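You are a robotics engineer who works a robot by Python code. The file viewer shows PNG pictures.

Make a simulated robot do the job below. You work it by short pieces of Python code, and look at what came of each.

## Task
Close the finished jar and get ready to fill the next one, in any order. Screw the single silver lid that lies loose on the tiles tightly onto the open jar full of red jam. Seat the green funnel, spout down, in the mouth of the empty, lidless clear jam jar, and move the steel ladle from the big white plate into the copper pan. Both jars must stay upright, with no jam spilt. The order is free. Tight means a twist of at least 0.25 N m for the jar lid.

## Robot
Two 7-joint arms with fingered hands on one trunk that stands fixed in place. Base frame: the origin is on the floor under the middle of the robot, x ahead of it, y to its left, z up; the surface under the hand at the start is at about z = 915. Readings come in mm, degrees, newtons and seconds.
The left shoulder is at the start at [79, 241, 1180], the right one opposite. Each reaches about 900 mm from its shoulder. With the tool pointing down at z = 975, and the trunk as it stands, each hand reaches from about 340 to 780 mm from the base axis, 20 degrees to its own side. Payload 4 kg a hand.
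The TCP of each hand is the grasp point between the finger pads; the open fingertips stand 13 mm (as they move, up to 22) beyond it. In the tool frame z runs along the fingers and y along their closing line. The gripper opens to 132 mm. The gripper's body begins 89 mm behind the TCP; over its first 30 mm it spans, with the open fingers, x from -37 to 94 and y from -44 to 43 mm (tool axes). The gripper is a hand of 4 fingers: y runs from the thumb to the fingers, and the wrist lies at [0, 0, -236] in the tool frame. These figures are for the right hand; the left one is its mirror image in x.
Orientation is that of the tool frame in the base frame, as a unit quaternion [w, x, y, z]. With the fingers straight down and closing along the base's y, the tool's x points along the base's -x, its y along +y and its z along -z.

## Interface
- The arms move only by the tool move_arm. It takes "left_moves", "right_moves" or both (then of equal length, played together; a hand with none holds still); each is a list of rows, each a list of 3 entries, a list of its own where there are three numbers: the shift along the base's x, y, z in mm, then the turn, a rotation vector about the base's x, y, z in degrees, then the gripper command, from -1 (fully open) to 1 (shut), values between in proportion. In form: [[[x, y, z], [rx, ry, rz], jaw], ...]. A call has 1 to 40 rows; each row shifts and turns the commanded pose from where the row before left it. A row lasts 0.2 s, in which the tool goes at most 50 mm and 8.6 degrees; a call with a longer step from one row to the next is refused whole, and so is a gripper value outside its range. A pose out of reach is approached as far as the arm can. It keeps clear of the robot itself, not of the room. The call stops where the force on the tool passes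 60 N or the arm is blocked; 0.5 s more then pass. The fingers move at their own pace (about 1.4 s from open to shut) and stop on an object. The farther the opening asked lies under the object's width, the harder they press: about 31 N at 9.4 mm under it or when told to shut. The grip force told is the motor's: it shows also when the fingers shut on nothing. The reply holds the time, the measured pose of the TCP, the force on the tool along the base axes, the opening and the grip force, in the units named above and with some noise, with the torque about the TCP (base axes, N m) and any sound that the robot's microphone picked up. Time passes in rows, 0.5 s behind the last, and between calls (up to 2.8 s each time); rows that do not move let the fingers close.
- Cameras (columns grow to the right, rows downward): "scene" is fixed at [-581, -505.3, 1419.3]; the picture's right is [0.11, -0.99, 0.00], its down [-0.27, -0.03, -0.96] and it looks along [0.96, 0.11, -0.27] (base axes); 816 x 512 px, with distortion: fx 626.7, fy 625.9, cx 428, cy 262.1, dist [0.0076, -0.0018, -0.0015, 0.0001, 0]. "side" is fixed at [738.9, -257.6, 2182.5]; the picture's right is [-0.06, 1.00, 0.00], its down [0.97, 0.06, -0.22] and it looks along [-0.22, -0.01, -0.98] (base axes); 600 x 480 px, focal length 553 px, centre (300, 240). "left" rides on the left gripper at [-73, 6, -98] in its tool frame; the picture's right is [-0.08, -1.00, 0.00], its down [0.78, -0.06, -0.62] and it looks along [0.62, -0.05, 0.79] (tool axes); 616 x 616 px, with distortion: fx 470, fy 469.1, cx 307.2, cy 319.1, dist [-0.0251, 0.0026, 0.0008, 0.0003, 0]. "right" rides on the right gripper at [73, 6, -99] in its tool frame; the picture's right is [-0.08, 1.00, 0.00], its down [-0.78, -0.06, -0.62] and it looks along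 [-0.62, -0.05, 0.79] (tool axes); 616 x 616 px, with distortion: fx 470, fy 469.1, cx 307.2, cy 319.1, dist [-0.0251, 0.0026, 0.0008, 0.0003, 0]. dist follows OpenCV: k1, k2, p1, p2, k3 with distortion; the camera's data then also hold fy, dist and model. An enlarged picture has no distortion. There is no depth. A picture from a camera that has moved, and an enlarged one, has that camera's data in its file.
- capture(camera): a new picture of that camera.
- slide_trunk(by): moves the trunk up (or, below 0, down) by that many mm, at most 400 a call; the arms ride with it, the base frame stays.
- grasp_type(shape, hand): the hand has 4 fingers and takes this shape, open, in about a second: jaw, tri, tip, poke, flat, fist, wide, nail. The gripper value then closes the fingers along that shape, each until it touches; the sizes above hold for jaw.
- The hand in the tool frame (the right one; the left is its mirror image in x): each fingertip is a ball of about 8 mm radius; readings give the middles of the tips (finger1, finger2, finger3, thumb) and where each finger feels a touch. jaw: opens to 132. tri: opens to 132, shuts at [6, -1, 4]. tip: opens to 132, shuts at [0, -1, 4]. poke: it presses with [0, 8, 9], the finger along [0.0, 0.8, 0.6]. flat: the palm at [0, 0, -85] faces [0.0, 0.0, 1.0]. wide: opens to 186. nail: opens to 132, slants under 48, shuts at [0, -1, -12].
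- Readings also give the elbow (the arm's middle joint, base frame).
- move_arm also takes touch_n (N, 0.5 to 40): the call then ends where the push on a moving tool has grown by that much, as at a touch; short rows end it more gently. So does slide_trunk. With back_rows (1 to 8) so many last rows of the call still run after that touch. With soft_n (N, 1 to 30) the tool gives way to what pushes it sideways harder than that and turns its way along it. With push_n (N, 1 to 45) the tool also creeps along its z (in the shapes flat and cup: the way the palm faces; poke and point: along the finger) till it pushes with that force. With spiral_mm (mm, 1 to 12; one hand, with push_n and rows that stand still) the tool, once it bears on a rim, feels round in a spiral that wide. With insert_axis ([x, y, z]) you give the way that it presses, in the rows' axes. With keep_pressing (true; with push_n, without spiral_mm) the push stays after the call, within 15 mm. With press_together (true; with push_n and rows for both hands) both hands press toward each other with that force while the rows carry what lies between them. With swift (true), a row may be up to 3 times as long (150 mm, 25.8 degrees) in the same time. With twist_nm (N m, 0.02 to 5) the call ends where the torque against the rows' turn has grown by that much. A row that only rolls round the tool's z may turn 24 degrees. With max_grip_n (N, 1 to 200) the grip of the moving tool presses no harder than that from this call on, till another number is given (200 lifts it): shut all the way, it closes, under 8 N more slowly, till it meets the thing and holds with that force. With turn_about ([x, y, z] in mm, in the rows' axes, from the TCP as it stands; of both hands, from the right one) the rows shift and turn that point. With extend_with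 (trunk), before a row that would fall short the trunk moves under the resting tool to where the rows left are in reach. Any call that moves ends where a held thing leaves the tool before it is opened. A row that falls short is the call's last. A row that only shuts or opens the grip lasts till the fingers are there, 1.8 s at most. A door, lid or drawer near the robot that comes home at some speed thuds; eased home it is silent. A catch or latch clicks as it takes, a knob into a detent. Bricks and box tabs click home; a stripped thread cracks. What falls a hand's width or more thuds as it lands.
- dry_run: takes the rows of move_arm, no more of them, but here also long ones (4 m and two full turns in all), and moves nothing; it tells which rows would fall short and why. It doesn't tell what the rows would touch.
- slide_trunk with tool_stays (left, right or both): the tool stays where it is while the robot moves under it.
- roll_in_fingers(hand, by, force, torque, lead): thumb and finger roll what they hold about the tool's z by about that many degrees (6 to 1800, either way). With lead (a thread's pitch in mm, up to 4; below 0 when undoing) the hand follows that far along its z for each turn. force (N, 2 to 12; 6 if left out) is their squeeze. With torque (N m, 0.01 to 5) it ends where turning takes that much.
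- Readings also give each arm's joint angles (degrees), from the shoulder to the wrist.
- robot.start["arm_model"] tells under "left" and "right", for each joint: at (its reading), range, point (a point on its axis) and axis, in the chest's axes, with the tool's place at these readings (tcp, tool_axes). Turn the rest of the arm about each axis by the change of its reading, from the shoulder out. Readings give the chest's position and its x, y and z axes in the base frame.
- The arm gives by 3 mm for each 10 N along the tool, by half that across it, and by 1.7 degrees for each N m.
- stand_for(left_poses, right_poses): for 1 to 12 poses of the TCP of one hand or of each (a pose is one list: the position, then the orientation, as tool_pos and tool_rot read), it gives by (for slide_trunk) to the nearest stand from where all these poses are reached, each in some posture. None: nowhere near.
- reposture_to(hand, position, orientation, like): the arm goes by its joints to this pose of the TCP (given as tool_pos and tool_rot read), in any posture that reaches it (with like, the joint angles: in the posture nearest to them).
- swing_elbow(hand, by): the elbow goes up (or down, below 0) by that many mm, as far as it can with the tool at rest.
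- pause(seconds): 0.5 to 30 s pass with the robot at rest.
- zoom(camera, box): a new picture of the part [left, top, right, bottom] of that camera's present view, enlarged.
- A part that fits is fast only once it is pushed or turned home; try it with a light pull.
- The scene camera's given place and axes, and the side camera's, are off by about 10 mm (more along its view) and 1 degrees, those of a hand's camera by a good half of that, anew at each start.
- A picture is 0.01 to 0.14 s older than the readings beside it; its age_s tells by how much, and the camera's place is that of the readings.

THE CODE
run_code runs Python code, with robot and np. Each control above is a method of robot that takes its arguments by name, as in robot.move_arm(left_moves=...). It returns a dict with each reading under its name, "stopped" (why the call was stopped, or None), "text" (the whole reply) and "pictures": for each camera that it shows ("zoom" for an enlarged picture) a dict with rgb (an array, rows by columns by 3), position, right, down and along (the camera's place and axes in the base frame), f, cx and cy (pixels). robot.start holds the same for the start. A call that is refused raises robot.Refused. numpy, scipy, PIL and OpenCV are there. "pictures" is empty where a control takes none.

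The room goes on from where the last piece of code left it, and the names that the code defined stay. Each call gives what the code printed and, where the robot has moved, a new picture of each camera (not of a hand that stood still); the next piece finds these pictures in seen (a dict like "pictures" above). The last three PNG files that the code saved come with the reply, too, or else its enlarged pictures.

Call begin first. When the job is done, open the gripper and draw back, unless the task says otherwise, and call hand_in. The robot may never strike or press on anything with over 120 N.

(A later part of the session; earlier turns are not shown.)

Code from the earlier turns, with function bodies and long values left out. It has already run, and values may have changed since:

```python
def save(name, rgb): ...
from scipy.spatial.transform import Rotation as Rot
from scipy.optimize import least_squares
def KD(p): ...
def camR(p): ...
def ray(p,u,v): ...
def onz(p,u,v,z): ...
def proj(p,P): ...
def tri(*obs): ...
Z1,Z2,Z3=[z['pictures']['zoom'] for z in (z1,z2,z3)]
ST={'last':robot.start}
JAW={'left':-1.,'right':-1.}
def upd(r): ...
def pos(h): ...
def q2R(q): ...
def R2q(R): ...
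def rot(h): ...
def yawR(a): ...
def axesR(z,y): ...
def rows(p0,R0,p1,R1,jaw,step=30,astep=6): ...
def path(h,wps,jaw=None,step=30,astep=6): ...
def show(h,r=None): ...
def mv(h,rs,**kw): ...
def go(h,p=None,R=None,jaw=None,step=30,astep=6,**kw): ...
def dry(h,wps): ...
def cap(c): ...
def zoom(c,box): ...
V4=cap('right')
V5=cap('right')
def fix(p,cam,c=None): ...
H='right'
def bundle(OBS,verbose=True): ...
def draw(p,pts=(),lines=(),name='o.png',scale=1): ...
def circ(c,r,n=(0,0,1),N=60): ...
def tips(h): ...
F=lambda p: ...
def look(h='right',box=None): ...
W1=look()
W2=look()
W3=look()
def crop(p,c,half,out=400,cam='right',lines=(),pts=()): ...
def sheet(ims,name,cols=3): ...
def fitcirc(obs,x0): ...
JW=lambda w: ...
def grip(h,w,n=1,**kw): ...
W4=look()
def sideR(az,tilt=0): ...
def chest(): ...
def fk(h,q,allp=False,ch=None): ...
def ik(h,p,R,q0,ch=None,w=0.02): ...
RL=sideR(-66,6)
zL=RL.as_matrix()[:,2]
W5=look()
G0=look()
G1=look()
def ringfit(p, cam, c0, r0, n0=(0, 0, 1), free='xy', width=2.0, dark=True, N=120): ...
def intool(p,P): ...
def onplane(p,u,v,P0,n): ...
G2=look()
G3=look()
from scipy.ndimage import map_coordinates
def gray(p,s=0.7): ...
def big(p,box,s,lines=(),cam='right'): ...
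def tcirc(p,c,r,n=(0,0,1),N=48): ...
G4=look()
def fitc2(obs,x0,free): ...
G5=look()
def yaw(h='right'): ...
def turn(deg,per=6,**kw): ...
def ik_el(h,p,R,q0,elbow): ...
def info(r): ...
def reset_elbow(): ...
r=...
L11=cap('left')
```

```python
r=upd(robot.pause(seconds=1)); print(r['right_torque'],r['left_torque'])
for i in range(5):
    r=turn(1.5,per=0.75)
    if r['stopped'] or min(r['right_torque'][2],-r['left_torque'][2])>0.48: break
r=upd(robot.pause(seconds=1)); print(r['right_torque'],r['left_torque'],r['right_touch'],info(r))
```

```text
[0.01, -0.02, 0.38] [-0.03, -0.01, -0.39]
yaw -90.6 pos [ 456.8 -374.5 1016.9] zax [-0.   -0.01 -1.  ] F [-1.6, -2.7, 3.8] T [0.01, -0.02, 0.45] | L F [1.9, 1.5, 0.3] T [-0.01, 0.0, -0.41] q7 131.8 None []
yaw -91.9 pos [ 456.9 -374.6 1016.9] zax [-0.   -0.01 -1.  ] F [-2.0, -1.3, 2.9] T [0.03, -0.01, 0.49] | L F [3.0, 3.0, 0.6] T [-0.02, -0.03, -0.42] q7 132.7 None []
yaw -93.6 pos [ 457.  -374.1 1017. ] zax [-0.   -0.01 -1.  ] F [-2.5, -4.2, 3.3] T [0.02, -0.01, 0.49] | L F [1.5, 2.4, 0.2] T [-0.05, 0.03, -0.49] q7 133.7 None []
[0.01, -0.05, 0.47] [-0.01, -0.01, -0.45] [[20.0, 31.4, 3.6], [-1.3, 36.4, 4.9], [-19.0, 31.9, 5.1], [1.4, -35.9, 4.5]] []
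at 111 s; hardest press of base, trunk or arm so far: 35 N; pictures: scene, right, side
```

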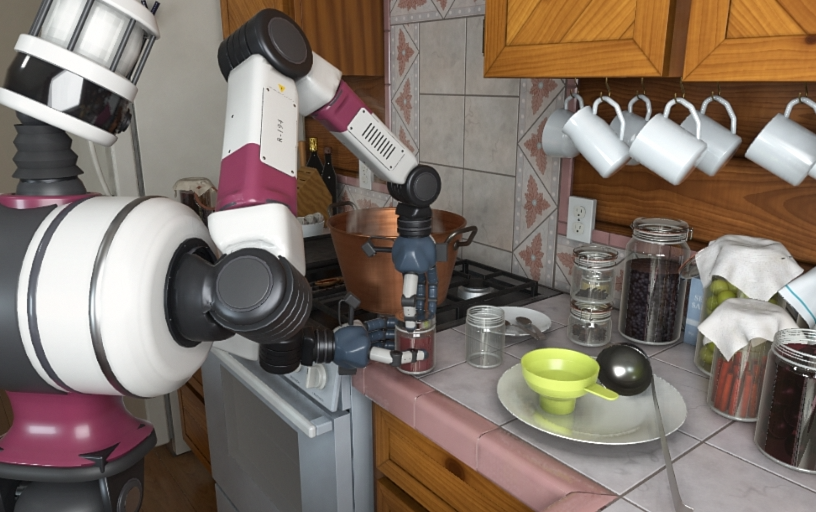

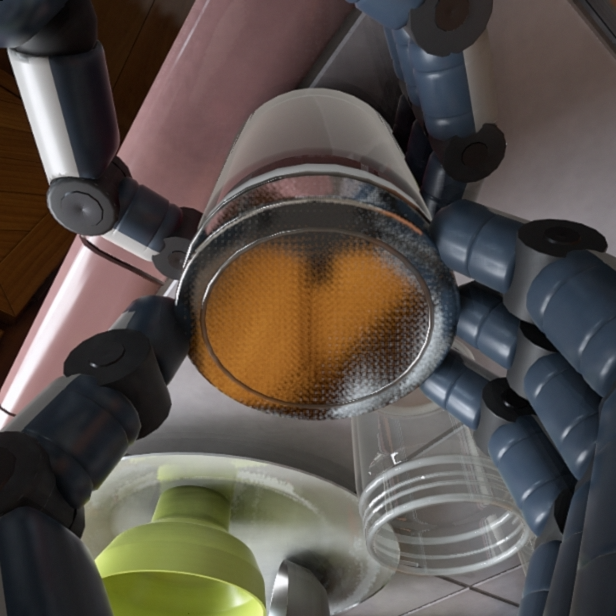

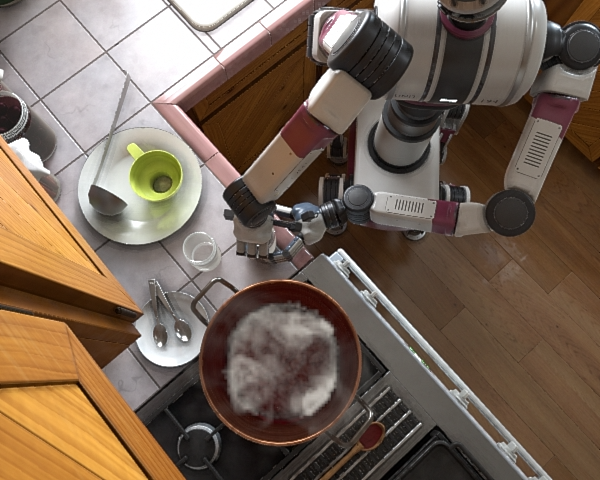

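```python
r=grip('right',92,2)
r=mv('right',[[[0,0,10],[0,0,0],JAW['right']]]*4+[[[0,-4,20],[0,0,0],JAW['right']]]*4)
print(info(r))
L12=look('left')
r=grip('left',80,1)
r=grip('left',112,2)
L13=look('left')
save('a.png',L12['rgb'])
```

```text
right t 114.0 pos [ 456.8 -374.4 1017.3] x [ 0.05  1.   -0.01] z [ 0.   -0.01 -1.  ] F [-0.1, 0.4, -0.2] T [-0.02, -0.03, -0.01] w 88.6 gf 0.0 
   q [153.5, -11.2, -33.0, 114.8, -144.7, 46.7, 133.2] elbow [281.7, -190.3, 1452.3] stopped None
    {'left_touch': [[-22.7, 31.0, 5.9], [0.3, 31.6, 6.1], [23.0, 31.8, 5.6], [0.3, -37.7, 3.1]]}
   tips [[23.6, 53.8, 5.2], [0.1, 54.5, 4.8], [-23.3, 53.8, 5.3], [-0.1, -54.9, 3.0]]
right t 116.1 pos [ 456.7 -391.7 1136.7] x [ 0.08  1.   -0.01] z [-0.   -0.01 -1.  ] F [1.6, -1.0, 0.2] T [0.01, 0.04, -0.01] w 88.8 gf 0.1 
   q [159.9, -15.7, -43.0, 105.0, -149.3, 67.2, 135.3] elbow [249.8, -168.1, 1471.2] stopped None
    {'left_touch': [[-22.9, 31.0, 6.3], [-0.3, 31.4, 6.7], [23.2, 33.0, 4.9], [-0.2, -38.4, 2.8]]}
["right joints allow a turn about the tool's z of: [0.0, -320.0]"]
left t 117.8 pos [ 460.1 -372.1  959.2] x [-0.04  0.09 -0.99] z [ 0.4  -0.91 -0.1 ] F [-0.3, 0.1, 0.3] T [0.0, 0.0, 0.01] w 79.5 gf 0.0 
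   q [76.4, -10.1, 75.6, 85.1, -26.2, 33.4, 12.3] elbow [390.1, 152.9, 1054.1] stopped None
   tips [[-23.0, 47.7, 5.5], [0.4, 48.3, 5.1], [22.7, 47.9, 5.0], [0.6, -51.1, 3.5]]
left t 119.0 pos [ 460.2 -372.   959.2] x [-0.04  0.09 -0.99] z [ 0.4  -0.91 -0.1 ] F [-0.4, -0.5, 0.5] T [0.0, -0.02, 0.0] w 110.7 gf 0.1 
   q [76.4, -10.1, 75.6, 85.1, -26.2, 33.4, 12.3] elbow [390.1, 152.9, 1054.1] stopped None
   tips [[-22.7, 64.9, 4.7], [0.6, 64.5, 4.8], [22.8, 62.9, 4.8], [-0.2, -66.7, 3.5]]
at 120 s; hardest press of base, trunk or arm so far: 35 N; pictures: scene, right, left, side, a.png
```

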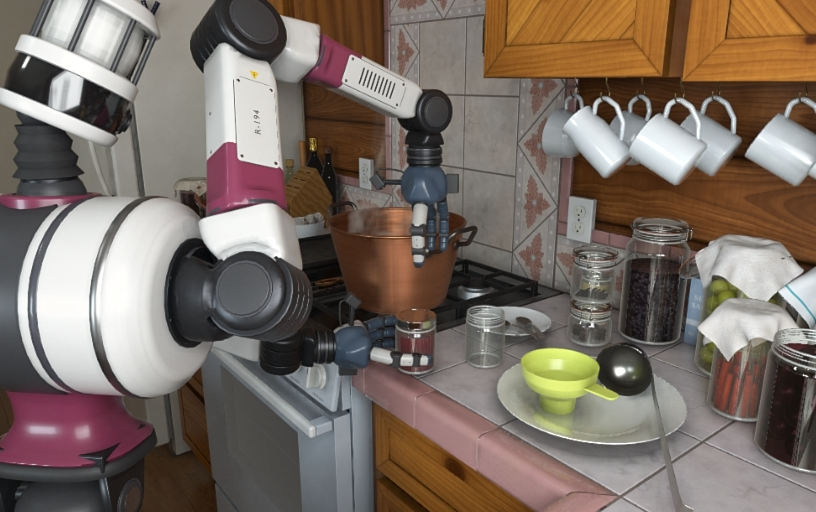

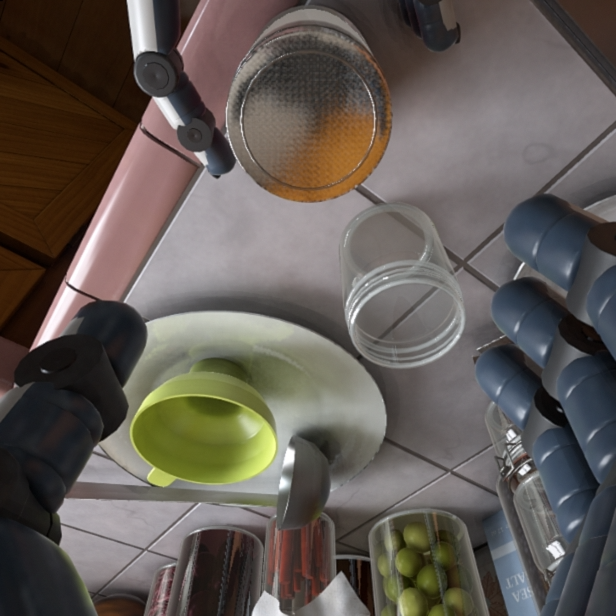

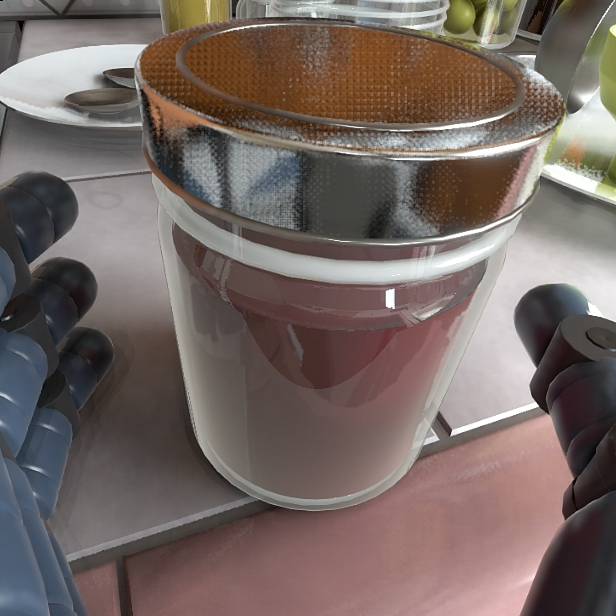

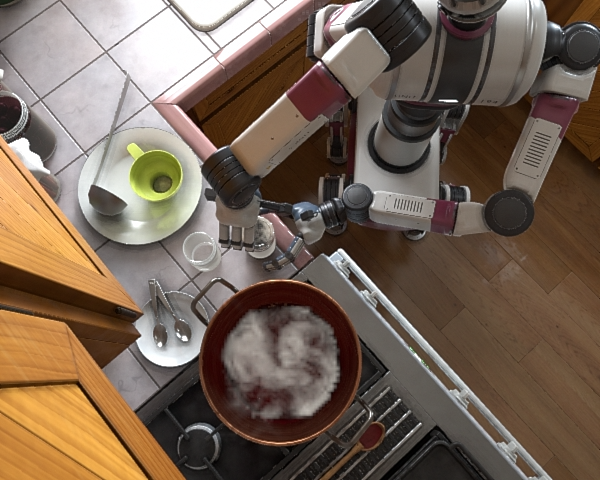

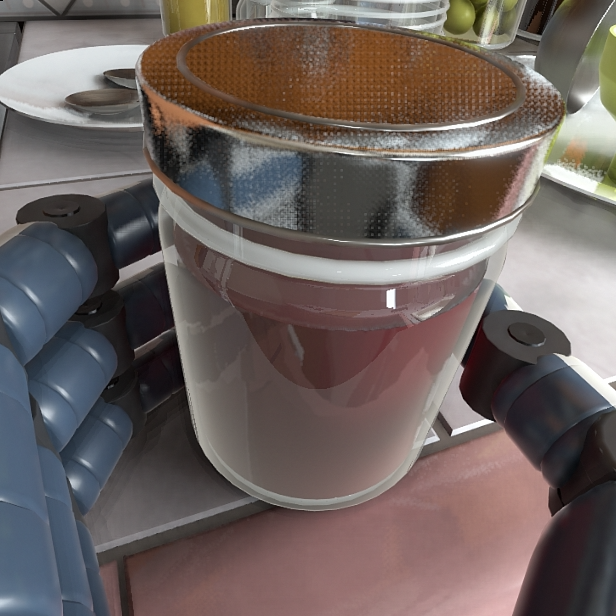

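```python
r=go('left',pos('left')-120*zL+[0,0,3],None,step=12)
r=mv('left',path('left',[((415,-170,1060),RL)],step=20))
r=dry('right',[((380,-520,1150),yawR(-40)),((335,-616,1130),yawR(20)),((335,-616,1120),yawR(70))])
r=go('right',(380,-520,1150),yawR(-40),jaw=-1,step=20)
print(info(r))
F1=look()
r=go('right',(335,-616,1130),yawR(20),step=20)
F2=look()
r=go('right',(335,-616,1110),yawR(70),step=20)
F3=look(); print(info(r))
save('a.png',F1['rgb']);save('b.png',F2['rgb'])
```

```text
left t 122.1 pos [ 411.5 -262.8  975.5] x [-0.04  0.09 -0.99] z [ 0.4  -0.91 -0.1 ] F [-0.3, 0.6, -0.8] T [-0.05, 0.05, -0.01] w 110.7 gf 0.0 
   q [79.6, 6.2, 72.1, 113.2, -25.6, 45.3, 9.0] elbow [406.6, 248.6, 1069.1] stopped None
left t 123.8 pos [ 415.  -169.  1058.1] x [-0.04  0.09 -0.99] z [ 0.4  -0.91 -0.1 ] F [0.4, 0.2, 0.8] T [0.01, -0.01, 0.02] w 110.7 gf 0.1 
   q [91.7, 22.6, 74.6, 131.7, -16.2, 44.4, 7.9] elbow [407.6, 345.2, 1145.4] stopped None
every row is in reach
right fingertips at the last pose, as now bent (base frame): [[278.0, -618.0, 1114.0], [285.0, -596.0, 1114.0], [294.0, -575.0, 1114.0], [388.0, -633.0, 1116.0]]
right t 126.3 pos [ 382.5 -518.4 1149.2] x [-0.77  0.64 -0.  ] z [ 0. -0. -1.] F [0.4, 1.2, -0.8] T [-0.03, 0.02, 0.0] w 131.4 gf 0.1 
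   q [150.3, -8.2, -69.4, 102.7, -142.0, 74.2, 53.3] elbow [290.2, -221.6, 1449.8] stopped None
["right joints allow a turn about the tool's z of: [140.0, -240.0]"]
right t 129.4 pos [ 333.6 -616.3 1131.4] x [-0.94 -0.34  0.01] z [-0.01 -0.   -1.  ] F [0.7, 0.6, 0.2] T [0.02, -0.01, -0.01] w 131.4 gf 0.1 
   q [145.8, 6.0, -77.9, 94.8, -140.2, 73.9, -17.4] elbow [304.0, -308.3, 1433.3] stopped None
right t 132.1 pos [ 334.6 -614.9 1110.4] x [-0.34 -0.94  0.  ] z [-0.  0. -1.] F [0.7, -0.2, 0.2] T [-0.03, -0.01, 0.02] w 131.4 gf 0.0 
   q [146.8, 6.7, -75.0, 97.0, -141.1, 69.9, -66.9] elbow [299.4, -309.2, 1430.2] stopped None
["right joints allow a turn about the tool's z of: [260.0, -120.0]"]
at 133 s; hardest press of base, trunk or arm so far: 35 N; pictures: scene, right, left, side, a.png, b.png
```

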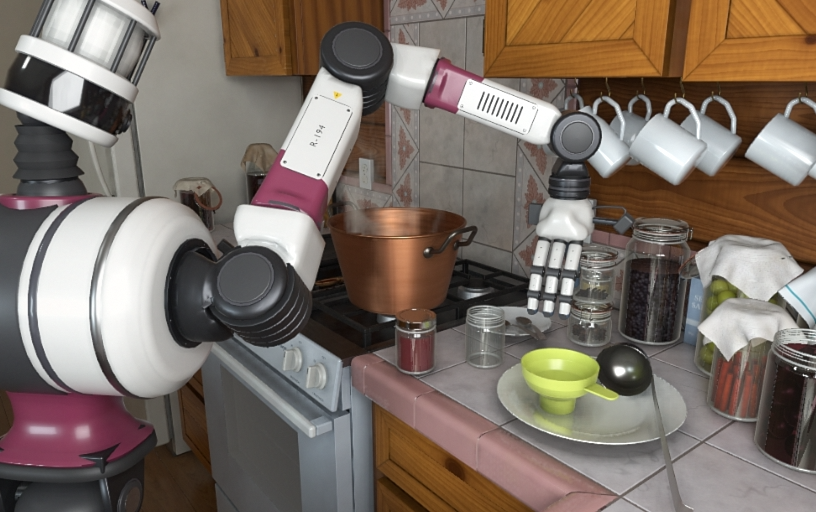

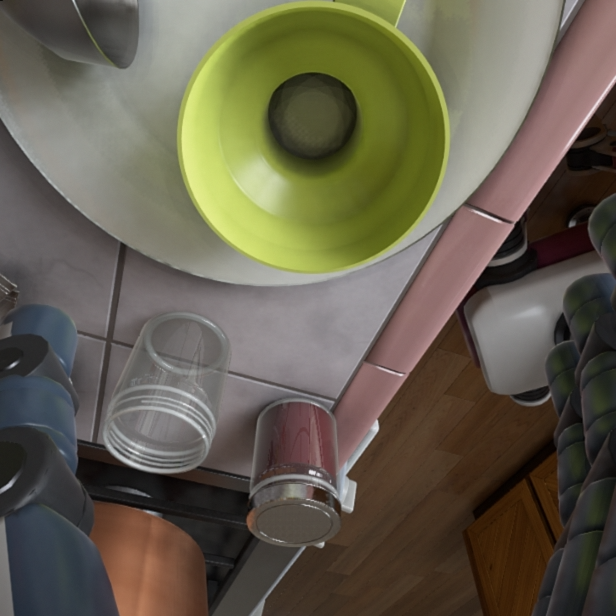

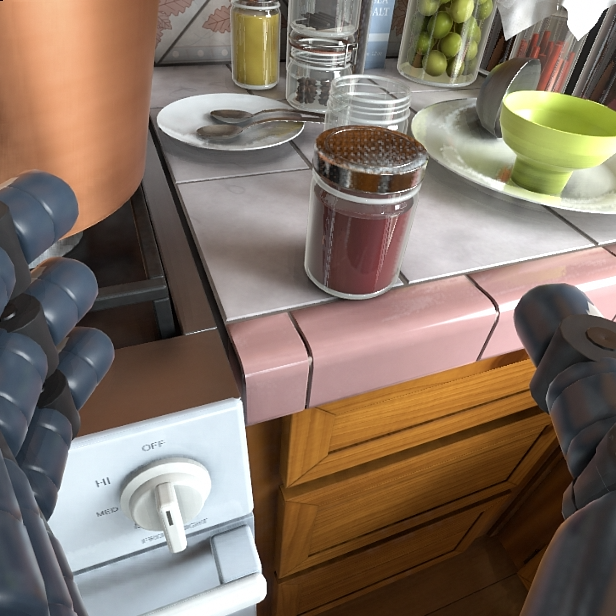

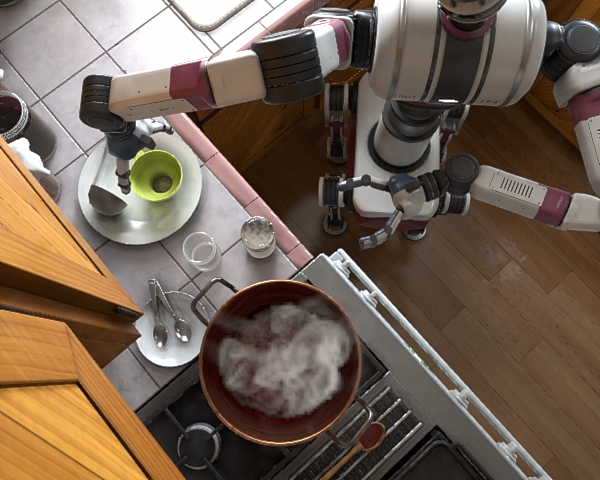

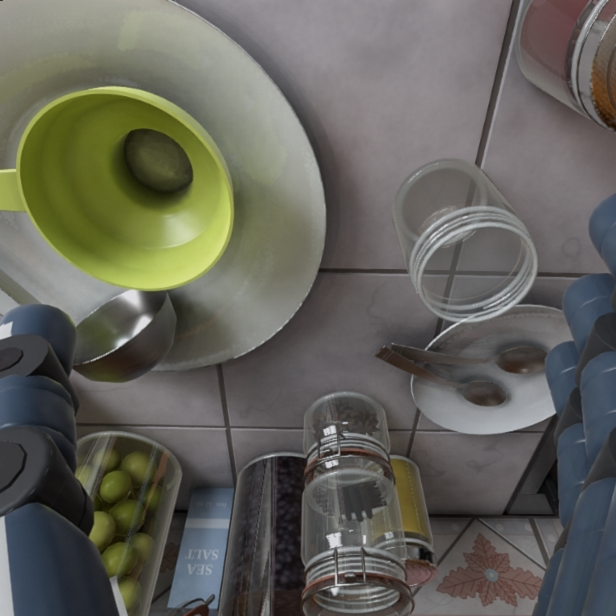

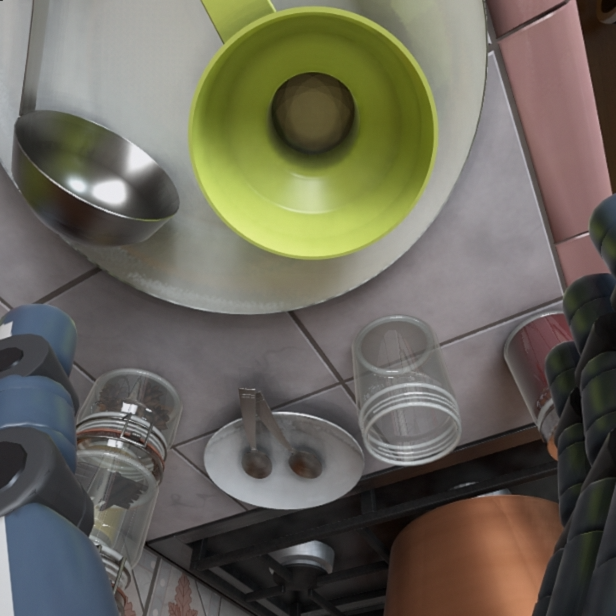

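```python
FR=fitc2([(F3,H,[(178,140),(450,140),(314,273),(314,1)]),(F2,H,[(190,133),(438,133),(314,260),(314,7)]),(F1,H,[(17,170),(234,205),(145,291),(100,92)]),(V4,H,[(416,230),(500,297)]),(V5,H,[(244,115),(441,112),(340,10),(335,215)])],[335,-616,995,60],[0,1,2,3])
FS=fitc2([(F3,H,[(268,115),(357,115),(312,72),(312,158)]),(F2,H,[(272,112),(355,112),(314,72),(314,152)]),(V5,H,[(303,97),(371,97),(337,62),(337,131)])],[335,-616,925,24],[0,1,2,3])
L=[circ(FR[:3],FR[3],N=60),circ(FS[:3],FS[3],N=30)]
sheet([crop(p,FR[:3]-[0,0,20],85,lines=L) for p in (F1,F2,F3,V4,W1)]+[crop(Z1,FR[:3]-[0,0,20],85,cam='scene',lines=L)],'a.png')
Lz=zoom('left',[470,60,616,206])
E2=fitc2([(F1,H,[(417,270),(537,268),(477,321),(480,222)]),(F2,H,[(363,432),(461,428),(412,465),(411,396)]),(F3,H,[(104,437),(209,441),(156,473),(157,402)])],[497.5,-499,1016,34],[0,1,2,3])
```

```text
[ 332.54 -618.76  996.55   60.42] rms 0.83
[ 332.8  -618.49  924.18   24.44] rms 1.04
[ 496.97 -500.15 1015.59   35.08] rms 1.3
at 133 s; hardest press of base, trunk or arm so far: 35 N; pictures: a.png
```

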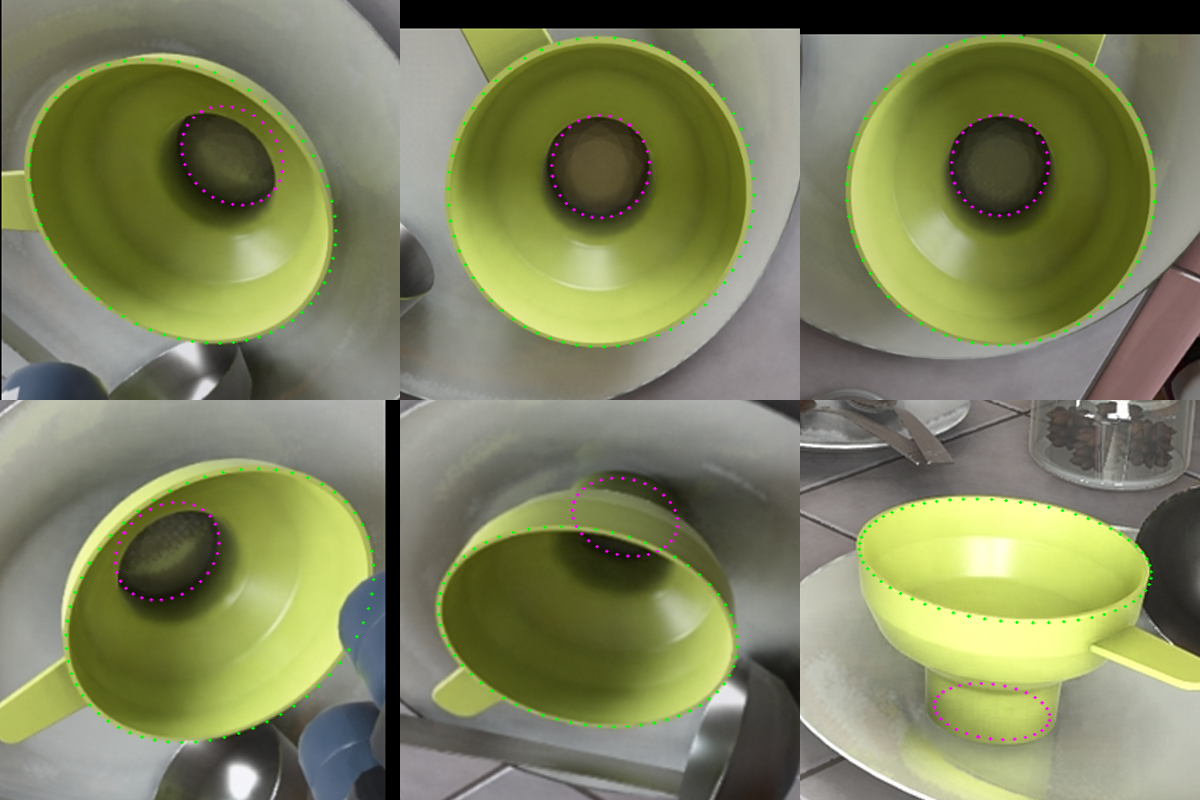

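```python
r=go('right',(332.6,-618.7,1110),yawR(10),step=20)
za=zoom('scene',[490,180,650,340])
r=upd(robot.grasp_type(shape='wide',hand='right')); JAW['right']=-1; print(r['right_fingertips'],r['right_grip_width'])
JWW=lambda w:float(np.clip(1-2*w/186,-1,1))
r=mv('right',[[[0,0,0],[0,0,0],JWW(145)]]*2); print(r['right_fingertips'])
zb=zoom('scene',[490,180,650,340])
r=mv('right',[[[0,0,0],[0,0,0],JWW(118)]]*2); print(r['right_fingertips'])
zc=zoom('scene',[490,180,650,340])
save('a.png',np.hstack([z['rgb'][:,130:690] for z in (za,zb,zc)]))
```

```text
right t 134.9 pos [ 333.1 -618.8 1109.4] x [-0.98 -0.17 -0.  ] z [ 0. -0. -1.] F [-0.5, -0.6, 0.2] T [0.0, -0.03, -0.01] w 131.4 gf 0.0 
   q [135.5, 5.3, -85.2, 96.9, -128.2, 78.5, -16.6] elbow [342.9, -305.5, 1388.6] stopped None
[[23.2, 100.9, -12.1], [-0.2, 102.4, -11.3], [-23.4, 101.4, -12.6], [-0.2, -100.7, -14.7]] 184.4
right t 137.7 pos [ 333.1 -618.8 1109.4] x [-0.98 -0.17 -0.  ] z [ 0. -0. -1.] F [-0.3, -0.8, -0.9] T [0.0, -0.01, -0.02] w 143.4 gf 0.0 
   q [135.5, 5.3, -85.2, 96.9, -128.1, 78.5, -16.6] elbow [342.9, -305.5, 1388.6] stopped None
[[23.3, 80.0, 2.5], [-0.4, 79.3, 1.7], [-22.7, 79.7, 2.0], [-0.2, -80.0, 1.2]]
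right t 139.2 pos [ 333.1 -618.8 1109.4] x [-0.98 -0.17 -0.  ] z [ 0. -0. -1.] F [-0.1, 0.0, 0.4] T [-0.02, 0.01, -0.03] w 118.4 gf 0.0 
   q [135.5, 5.3, -85.2, 96.9, -128.1, 78.5, -16.6] elbow [342.9, -305.5, 1388.6] stopped None
[[23.4, 66.2, 4.7], [-0.3, 66.7, 5.3], [-22.8, 66.6, 4.8], [0.2, -68.8, 3.7]]
at 139 s; hardest press of base, trunk or arm so far: 35 N; pictures: scene, right, side, a.png
```

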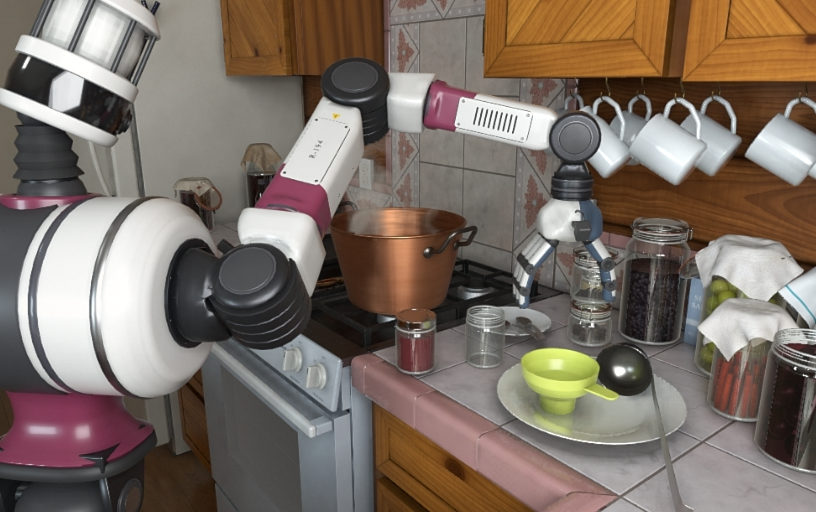

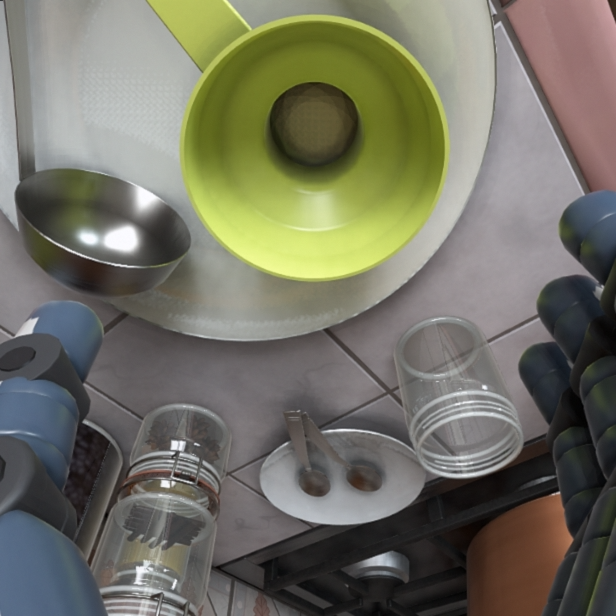

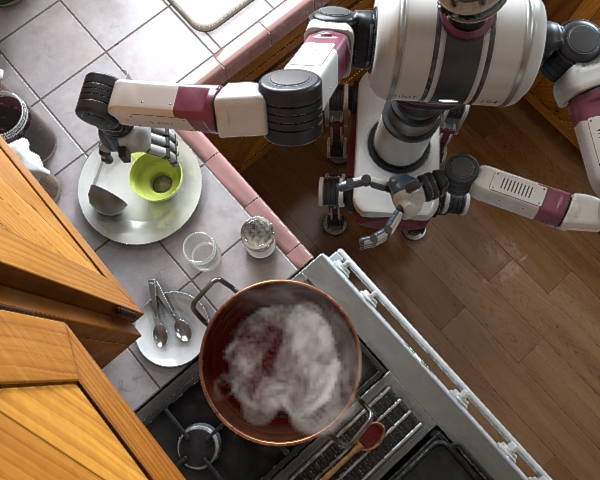

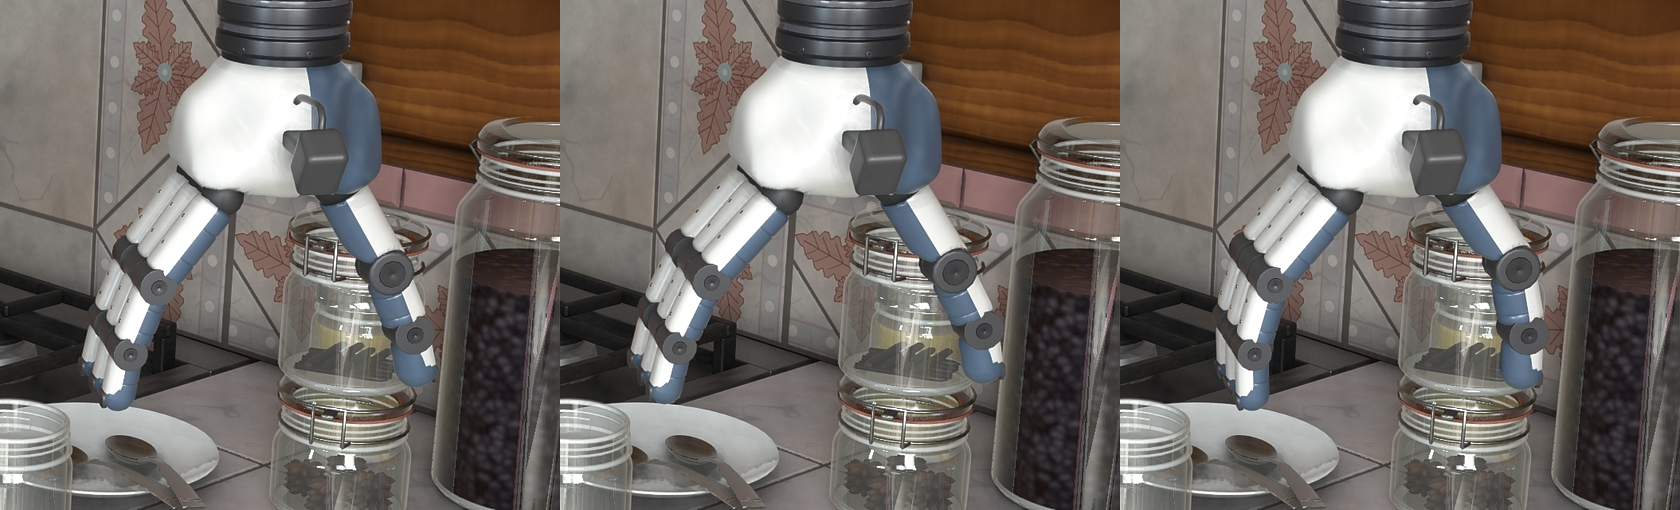

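```python
r=go('right',(332.6,-618.7,1060),yawR(70),jaw=JWW(143),step=15)
r=go('right',(332.6,-618.7,1020),yawR(70),step=10,touch_n=3)
F4=look()
r=go('right',(332.6,-618.7,990),yawR(70),step=4,touch_n=2.5)
F5=look(); print(ST['last']['right_fingertips'])
draw(fix(F5,'right'),tips('right'),[circ(FR[:3],FR[3])],'a.png')
z=zoom('scene',[490,300,650,430]); save('b.png',z['rgb'])
```

```text
right t 141.9 pos [ 331.7 -619.3 1058.7] x [-0.34 -0.94 -0.  ] z [ 0.  0. -1.] F [-0.1, 0.2, 0.0] T [0.0, 0.02, -0.01] w 135.8 gf 0.1 
   q [143.1, 9.1, -72.7, 100.7, -136.1, 63.8, -70.9] elbow [314.7, -325.7, 1414.6] stopped None
right t 144.2 pos [ 331.1 -619.2 1021.8] x [-0.34 -0.94 -0.  ] z [ 0.  0. -1.] F [0.4, 0.0, 0.4] T [0.02, 0.01, 0.01] w 135.8 gf 0.0 
   q [141.3, 11.4, -69.0, 102.6, -134.1, 58.4, -72.0] elbow [320.3, -337.7, 1403.3] stopped None
right t 147.5 pos [ 333.6 -617.6  987.8] x [-0.34 -0.94 -0.  ] z [ 0.  0. -1.] F [-0.9, 0.1, 0.6] T [-0.03, 0.0, 0.02] w 135.8 gf 0.0 
   q [139.1, 13.3, -66.0, 103.4, -131.6, 54.5, -73.3] elbow [328.0, -348.1, 1391.6] stopped None
[[22.7, 78.7, 1.5], [-0.8, 78.7, 1.9], [-22.4, 79.1, 1.7], [0.1, -80.8, 1.0]]
at 149 s; hardest press of base, trunk or arm so far: 35 N; pictures: scene, right, side, a.png, b.png
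```

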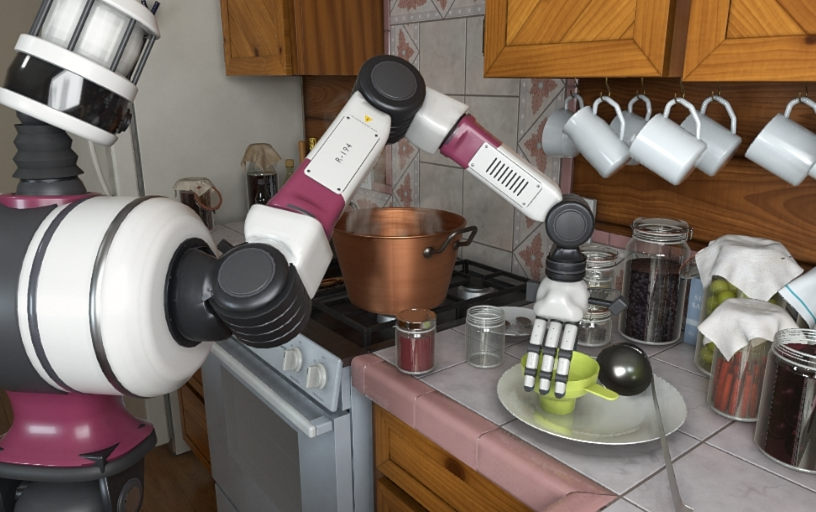

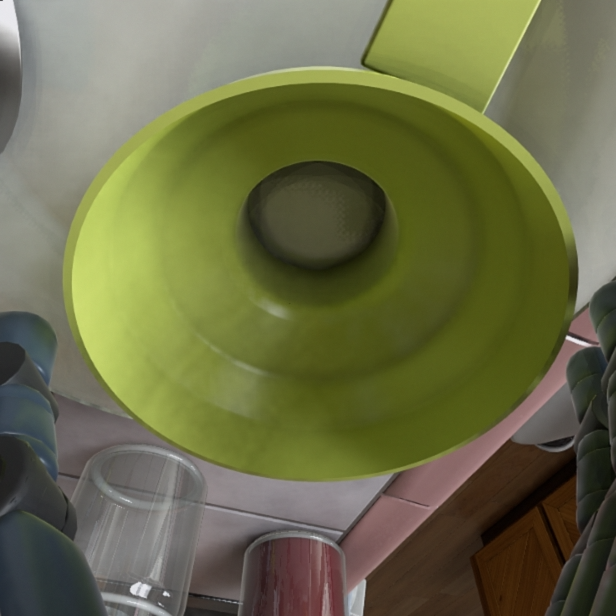

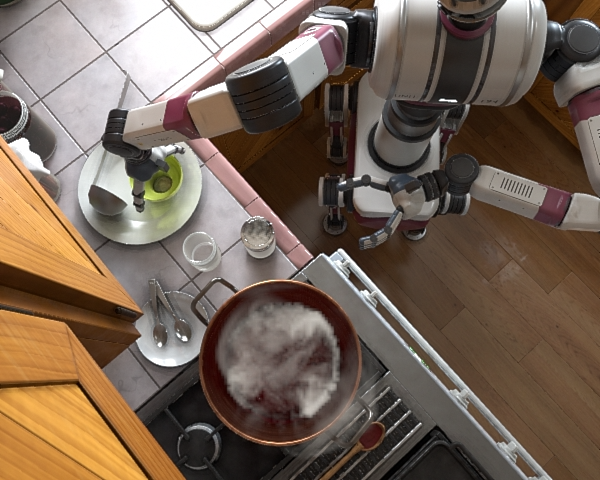

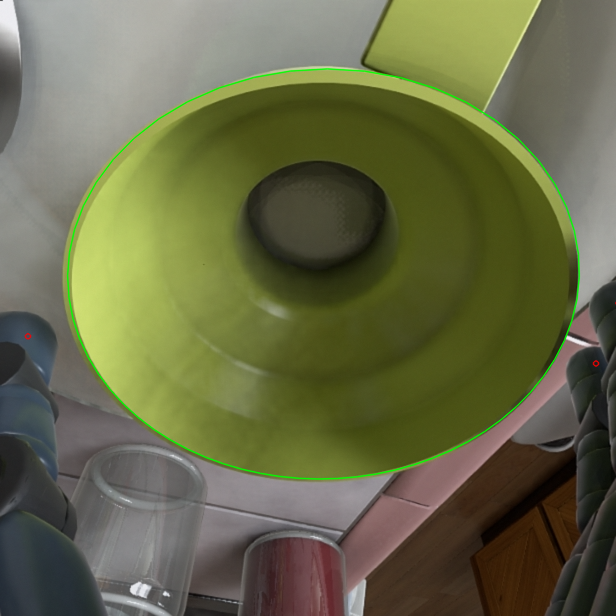

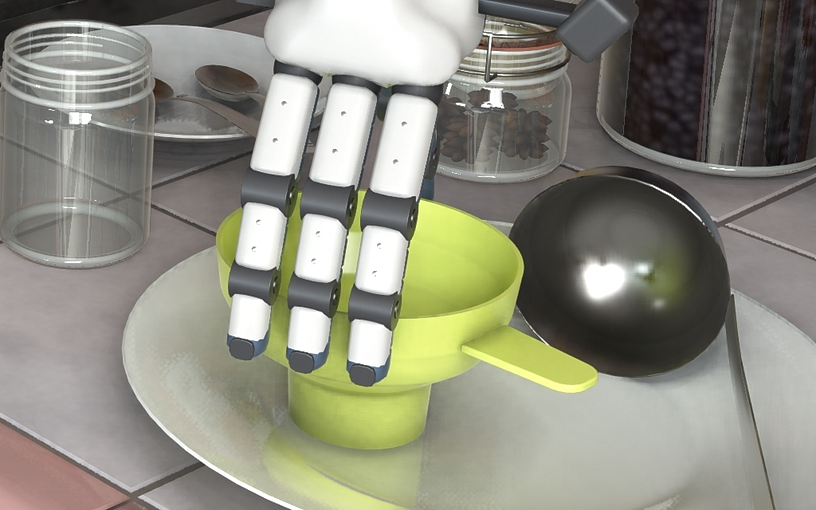

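```python
r=mv('right',[[[-0.6,-1,1.5],[0,0,0],JAW['right']]])
r=mv('right',[[[0,0,0],[0,0,0],JWW(128)]],max_grip_n=7)
r=mv('right',[[[0,0,0],[0,0,0],JWW(100)]]*3,max_grip_n=7)
print(r['right_fingertips'])
r=mv('right',[[[0,0,0],[0,0,0],JWW(100)]]*2,max_grip_n=11)
print(r['right_fingertips'])
F6=look()
z=zoom('scene',[490,300,650,430]); save('b.png',z['rgb'])
```

```text
right t 151.6 pos [ 333.6 -617.6  989. ] x [-0.34 -0.94 -0.  ] z [ 0.  0. -1.] F [-0.7, -0.6, 0.5] T [0.0, -0.06, 0.02] w 135.8 gf 0.1 
   q [139.2, 13.3, -66.2, 103.5, -131.7, 54.5, -73.4] elbow [328.0, -346.8, 1394.9] stopped None
right t 153.2 pos [ 333.9 -617.6  988.4] x [-0.34 -0.94 -0.  ] z [ 0.  0. -1.] F [0.2, -0.3, -1.0] T [0.0, 0.04, -0.01] w 128.6 gf 0.1 
   q [139.2, 13.4, -66.2, 103.3, -131.7, 54.6, -73.3] elbow [326.8, -348.7, 1393.2] stopped None
right t 154.6 pos [ 333.9 -617.6  988.3] x [-0.34 -0.94 -0.  ] z [ 0.  0. -1.] F [-0.5, 0.0, 0.4] T [0.0, 0.0, 0.01] w 109.1 gf 7.1 
   q [139.2, 13.4, -66.2, 103.3, -131.7, 54.6, -73.4] elbow [326.8, -348.7, 1393.2] stopped None
    {'right_touch': [[21.0, 52.6, 5.1], [1.3, 58.2, 0.0], [-22.8, 53.9, 4.3], [-1.7, -60.6, -4.4]]}
[[22.0, 59.8, 5.9], [0.1, 64.2, 4.9], [-22.1, 60.1, 4.3], [0.2, -67.0, 3.9]]
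right t 155.2 pos [ 333.9 -617.6  988.2] x [-0.34 -0.94 -0.  ] z [ 0.  0. -1.] F [0.0, -1.1, 0.8] T [0.01, -0.03, -0.01] w 108.1 gf 10.9 
   q [139.2, 13.4, -66.2, 103.3, -131.7, 54.6, -73.4] elbow [326.8, -348.7, 1393.2] stopped None
    {'right_touch': [[20.2, 52.2, 5.2], [0.6, 57.7, 1.1], [-22.6, 54.7, 3.5], [-0.4, -58.5, -5.1]]}
[[23.0, 59.1, 6.6], [0.1, 64.2, 4.9], [-22.1, 60.1, 4.3], [-0.2, -66.0, 4.2]]
at 156 s; hardest press of base, trunk or arm so far: 35 N; pictures: scene, right, side, b.png
```

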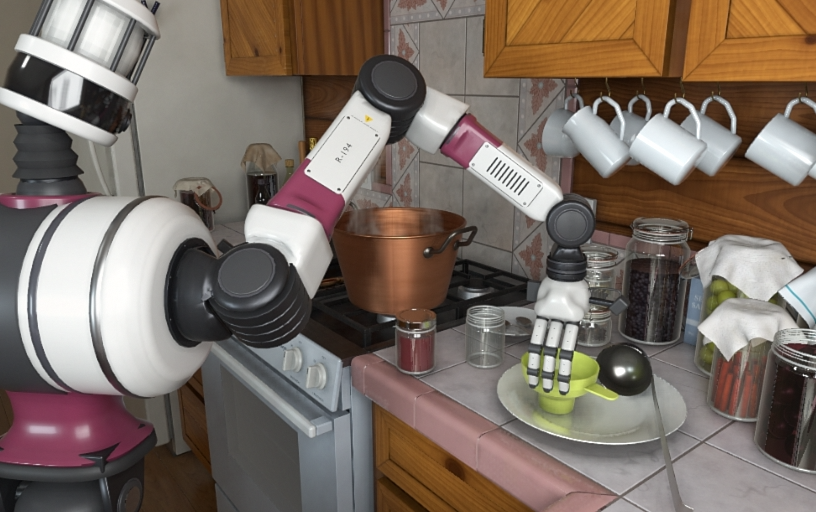

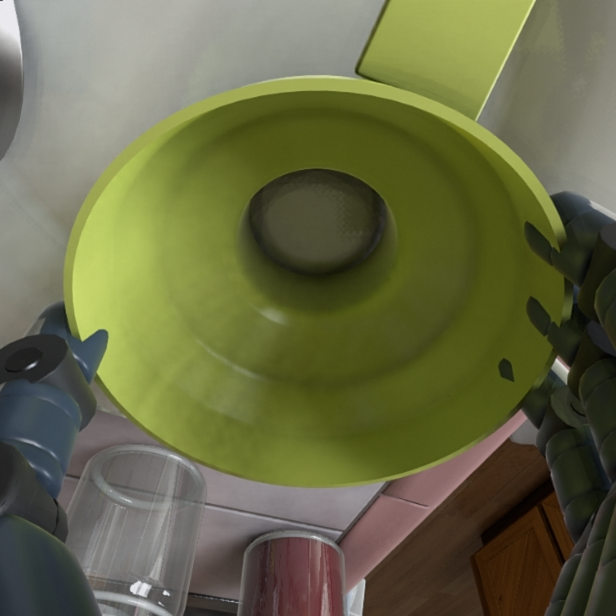

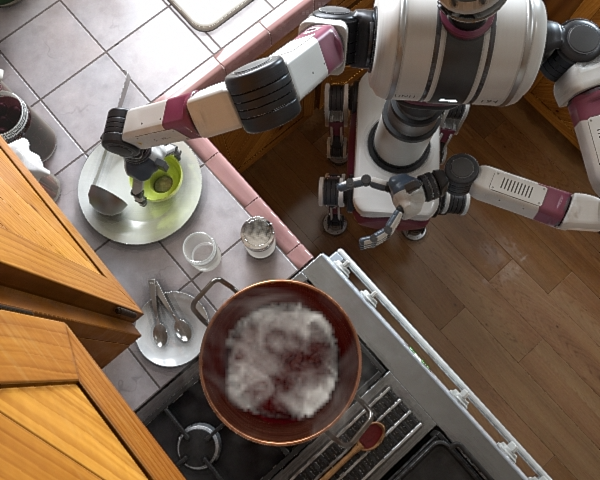

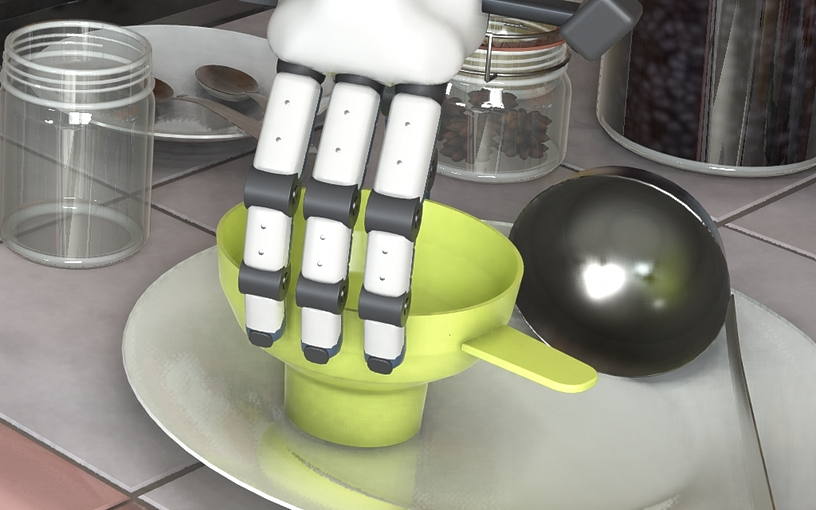

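```python
J=JAW['right']
r=mv('right',[[[0,0,4],[0,0,0],J]]*5+[[[0,1.5,15],[0,0,0],J]]*8)
F7=look(); print(ST['last']['right_mean force'],info(r))
FS1=zoom('scene',[490,220,650,380]); FL1=cap('left')
save('b.png',FS1['rgb'])
```

```text
right t 158.6 pos [ 333.5 -605.2 1130.1] x [-0.34 -0.94 -0.  ] z [-0.  0. -1.] F [-0.1, 0.4, -0.5] T [0.02, 0.01, -0.01] w 106.3 gf 10.9 
   q [146.7, 4.3, -77.3, 97.4, -140.4, 72.9, -67.5] elbow [301.0, -299.2, 1436.5] stopped None
    {'right_touch': [[21.3, 52.2, 5.5], [1.0, 57.5, 1.2], [-21.8, 54.2, 3.6], [-1.5, -58.8, -6.7]]}
[0.06, 0.15, -0.51] ["right joints allow a turn about the tool's z of: [260.0, -120.0]"]
at 159 s; hardest press of base, trunk or arm so far: 35 N; pictures: scene, right, side, b.png
```

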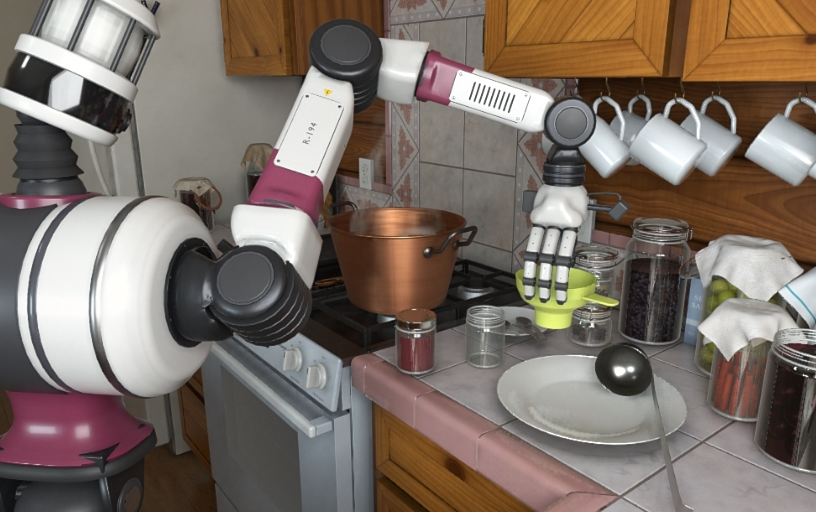

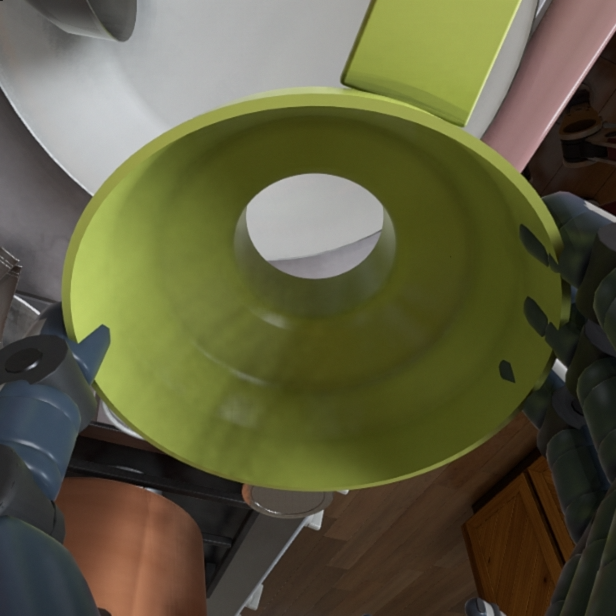

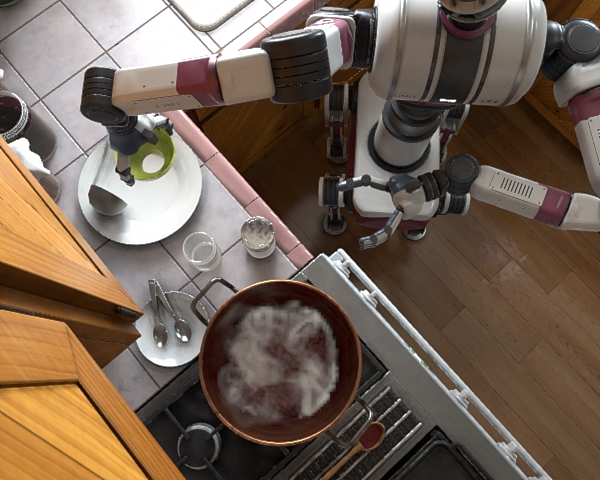

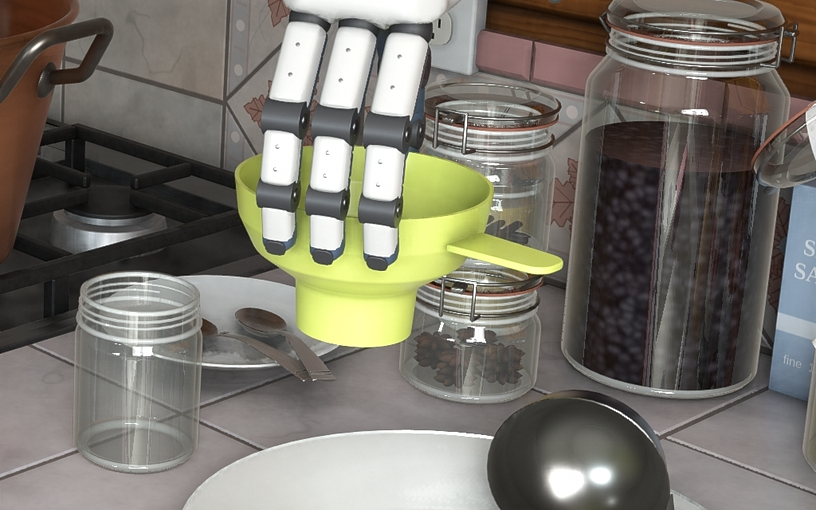

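```python
def toolcam(p):
    # camera in tool frame from nominal mount + calibration (no reading noise)
    q=dict(p); q['position']=TC['pos']; q['right'],q['down'],q['along']=TC['R']; return fix(q,'right')
vs=[W1,W2,W3,W4,W5,G0,G1,G2,G3,G4,G5,F1,F2,F3,F4,F5,F6,F7]
TC={'pos':np.mean([p['tool'][1].inv().apply(p['position']-p['tool'][0]) for p in vs],0),'R':np.mean([p['tool'][1].inv().apply(camR(p)) for p in vs],0)}
print(TC)
def funnel_pose(p,rim,spout):
    q=toolcam(p)
    def model(x):
        n=Rot.from_rotvec(np.radians([x[3],x[4],0])).apply([0,0,1.]); return x[:3],n
    def res(x):
        c,n=model(x);out=[]
        for cc,rr,uvs in ((c,FR[3],rim),(c+n*(FR[2]-FS[2]),FS[3],spout)):
            C=proj(q,circ(cc,rr,n,1440))
            for uv in uvs:
                i=np.argmin(np.linalg.norm(C[:-1]-uv,axis=1)); t=C[i+1]-C[i]; t/=np.linalg.norm(t); d=np.array(uv)-C[i]
                out.append(t[0]*d[1]-t[1]*d[0])
        return np.array(out)
    s=least_squares(res,np.array([0.1,0.1,-8,0.1,0.1]),x_scale=1,diff_step=None); c,n=model(s.x); print(s.x,'n',n.round(3),'spout',c+n*72.4,'rms',np.sqrt(np.mean(s.fun**2)).round(2)); return c,n
def outline(p,c0,angs,rmax=300):
    im=p['rgb'].astype(float); g=(im[...,1]-im[...,2])/(im[...,1]+10); out=[]
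    for a in np.radians(angs):
        rr=np.arange(100,rmax,0.25); u=c0[0]+rr*np.cos(a); v=c0[1]+rr*np.sin(a); s=map_coordinates(g,[v,u],order=1)
        k=np.where(s<0.25)[0]
        if len(k): out.append((u[k[0]],v[k[0]]))
    return out
angs=list(range(40,141,10))+[180,190,200,210,220,230,240,320,330]
c5,n5=funnel_pose(F5,outline(F5,(320,280),angs),[(247,210),(385,213),(316,269)])
c7,n7=funnel_pose(F7,outline(F7,(320,285),angs),[(246,215),(384,220),(316,279)])
r=dry('right',[((497,-500,1120),yawR(70)),((497,-500,1050),yawR(70))])
```

```text
{'pos': array([ 73.09,   5.68, -98.91]), 'R': array([[-0.08,  1.  ,  0.  ],
       [-0.78, -0.06, -0.62],
       [-0.61, -0.05,  0.79]])}
[  1.72   3.37 -20.94  -1.79  14.86] n [0.26 0.03 0.97] spout [20.28  5.61 49.  ] rms 31.28
[  1.15   5.03 -28.31  -3.39  16.26] n [0.28 0.06 0.96] spout [21.41  9.25 41.06] rms 30.19
every row is in reach
right fingertips at the last pose, as now bent (base frame): [[435.0, -502.0, 1045.0], [438.0, -479.0, 1045.0], [449.0, -458.0, 1045.0], [559.0, -524.0, 1046.0]]
at 159 s; hardest press of base, trunk or arm so far: 35 N; pictures: scene, side
```

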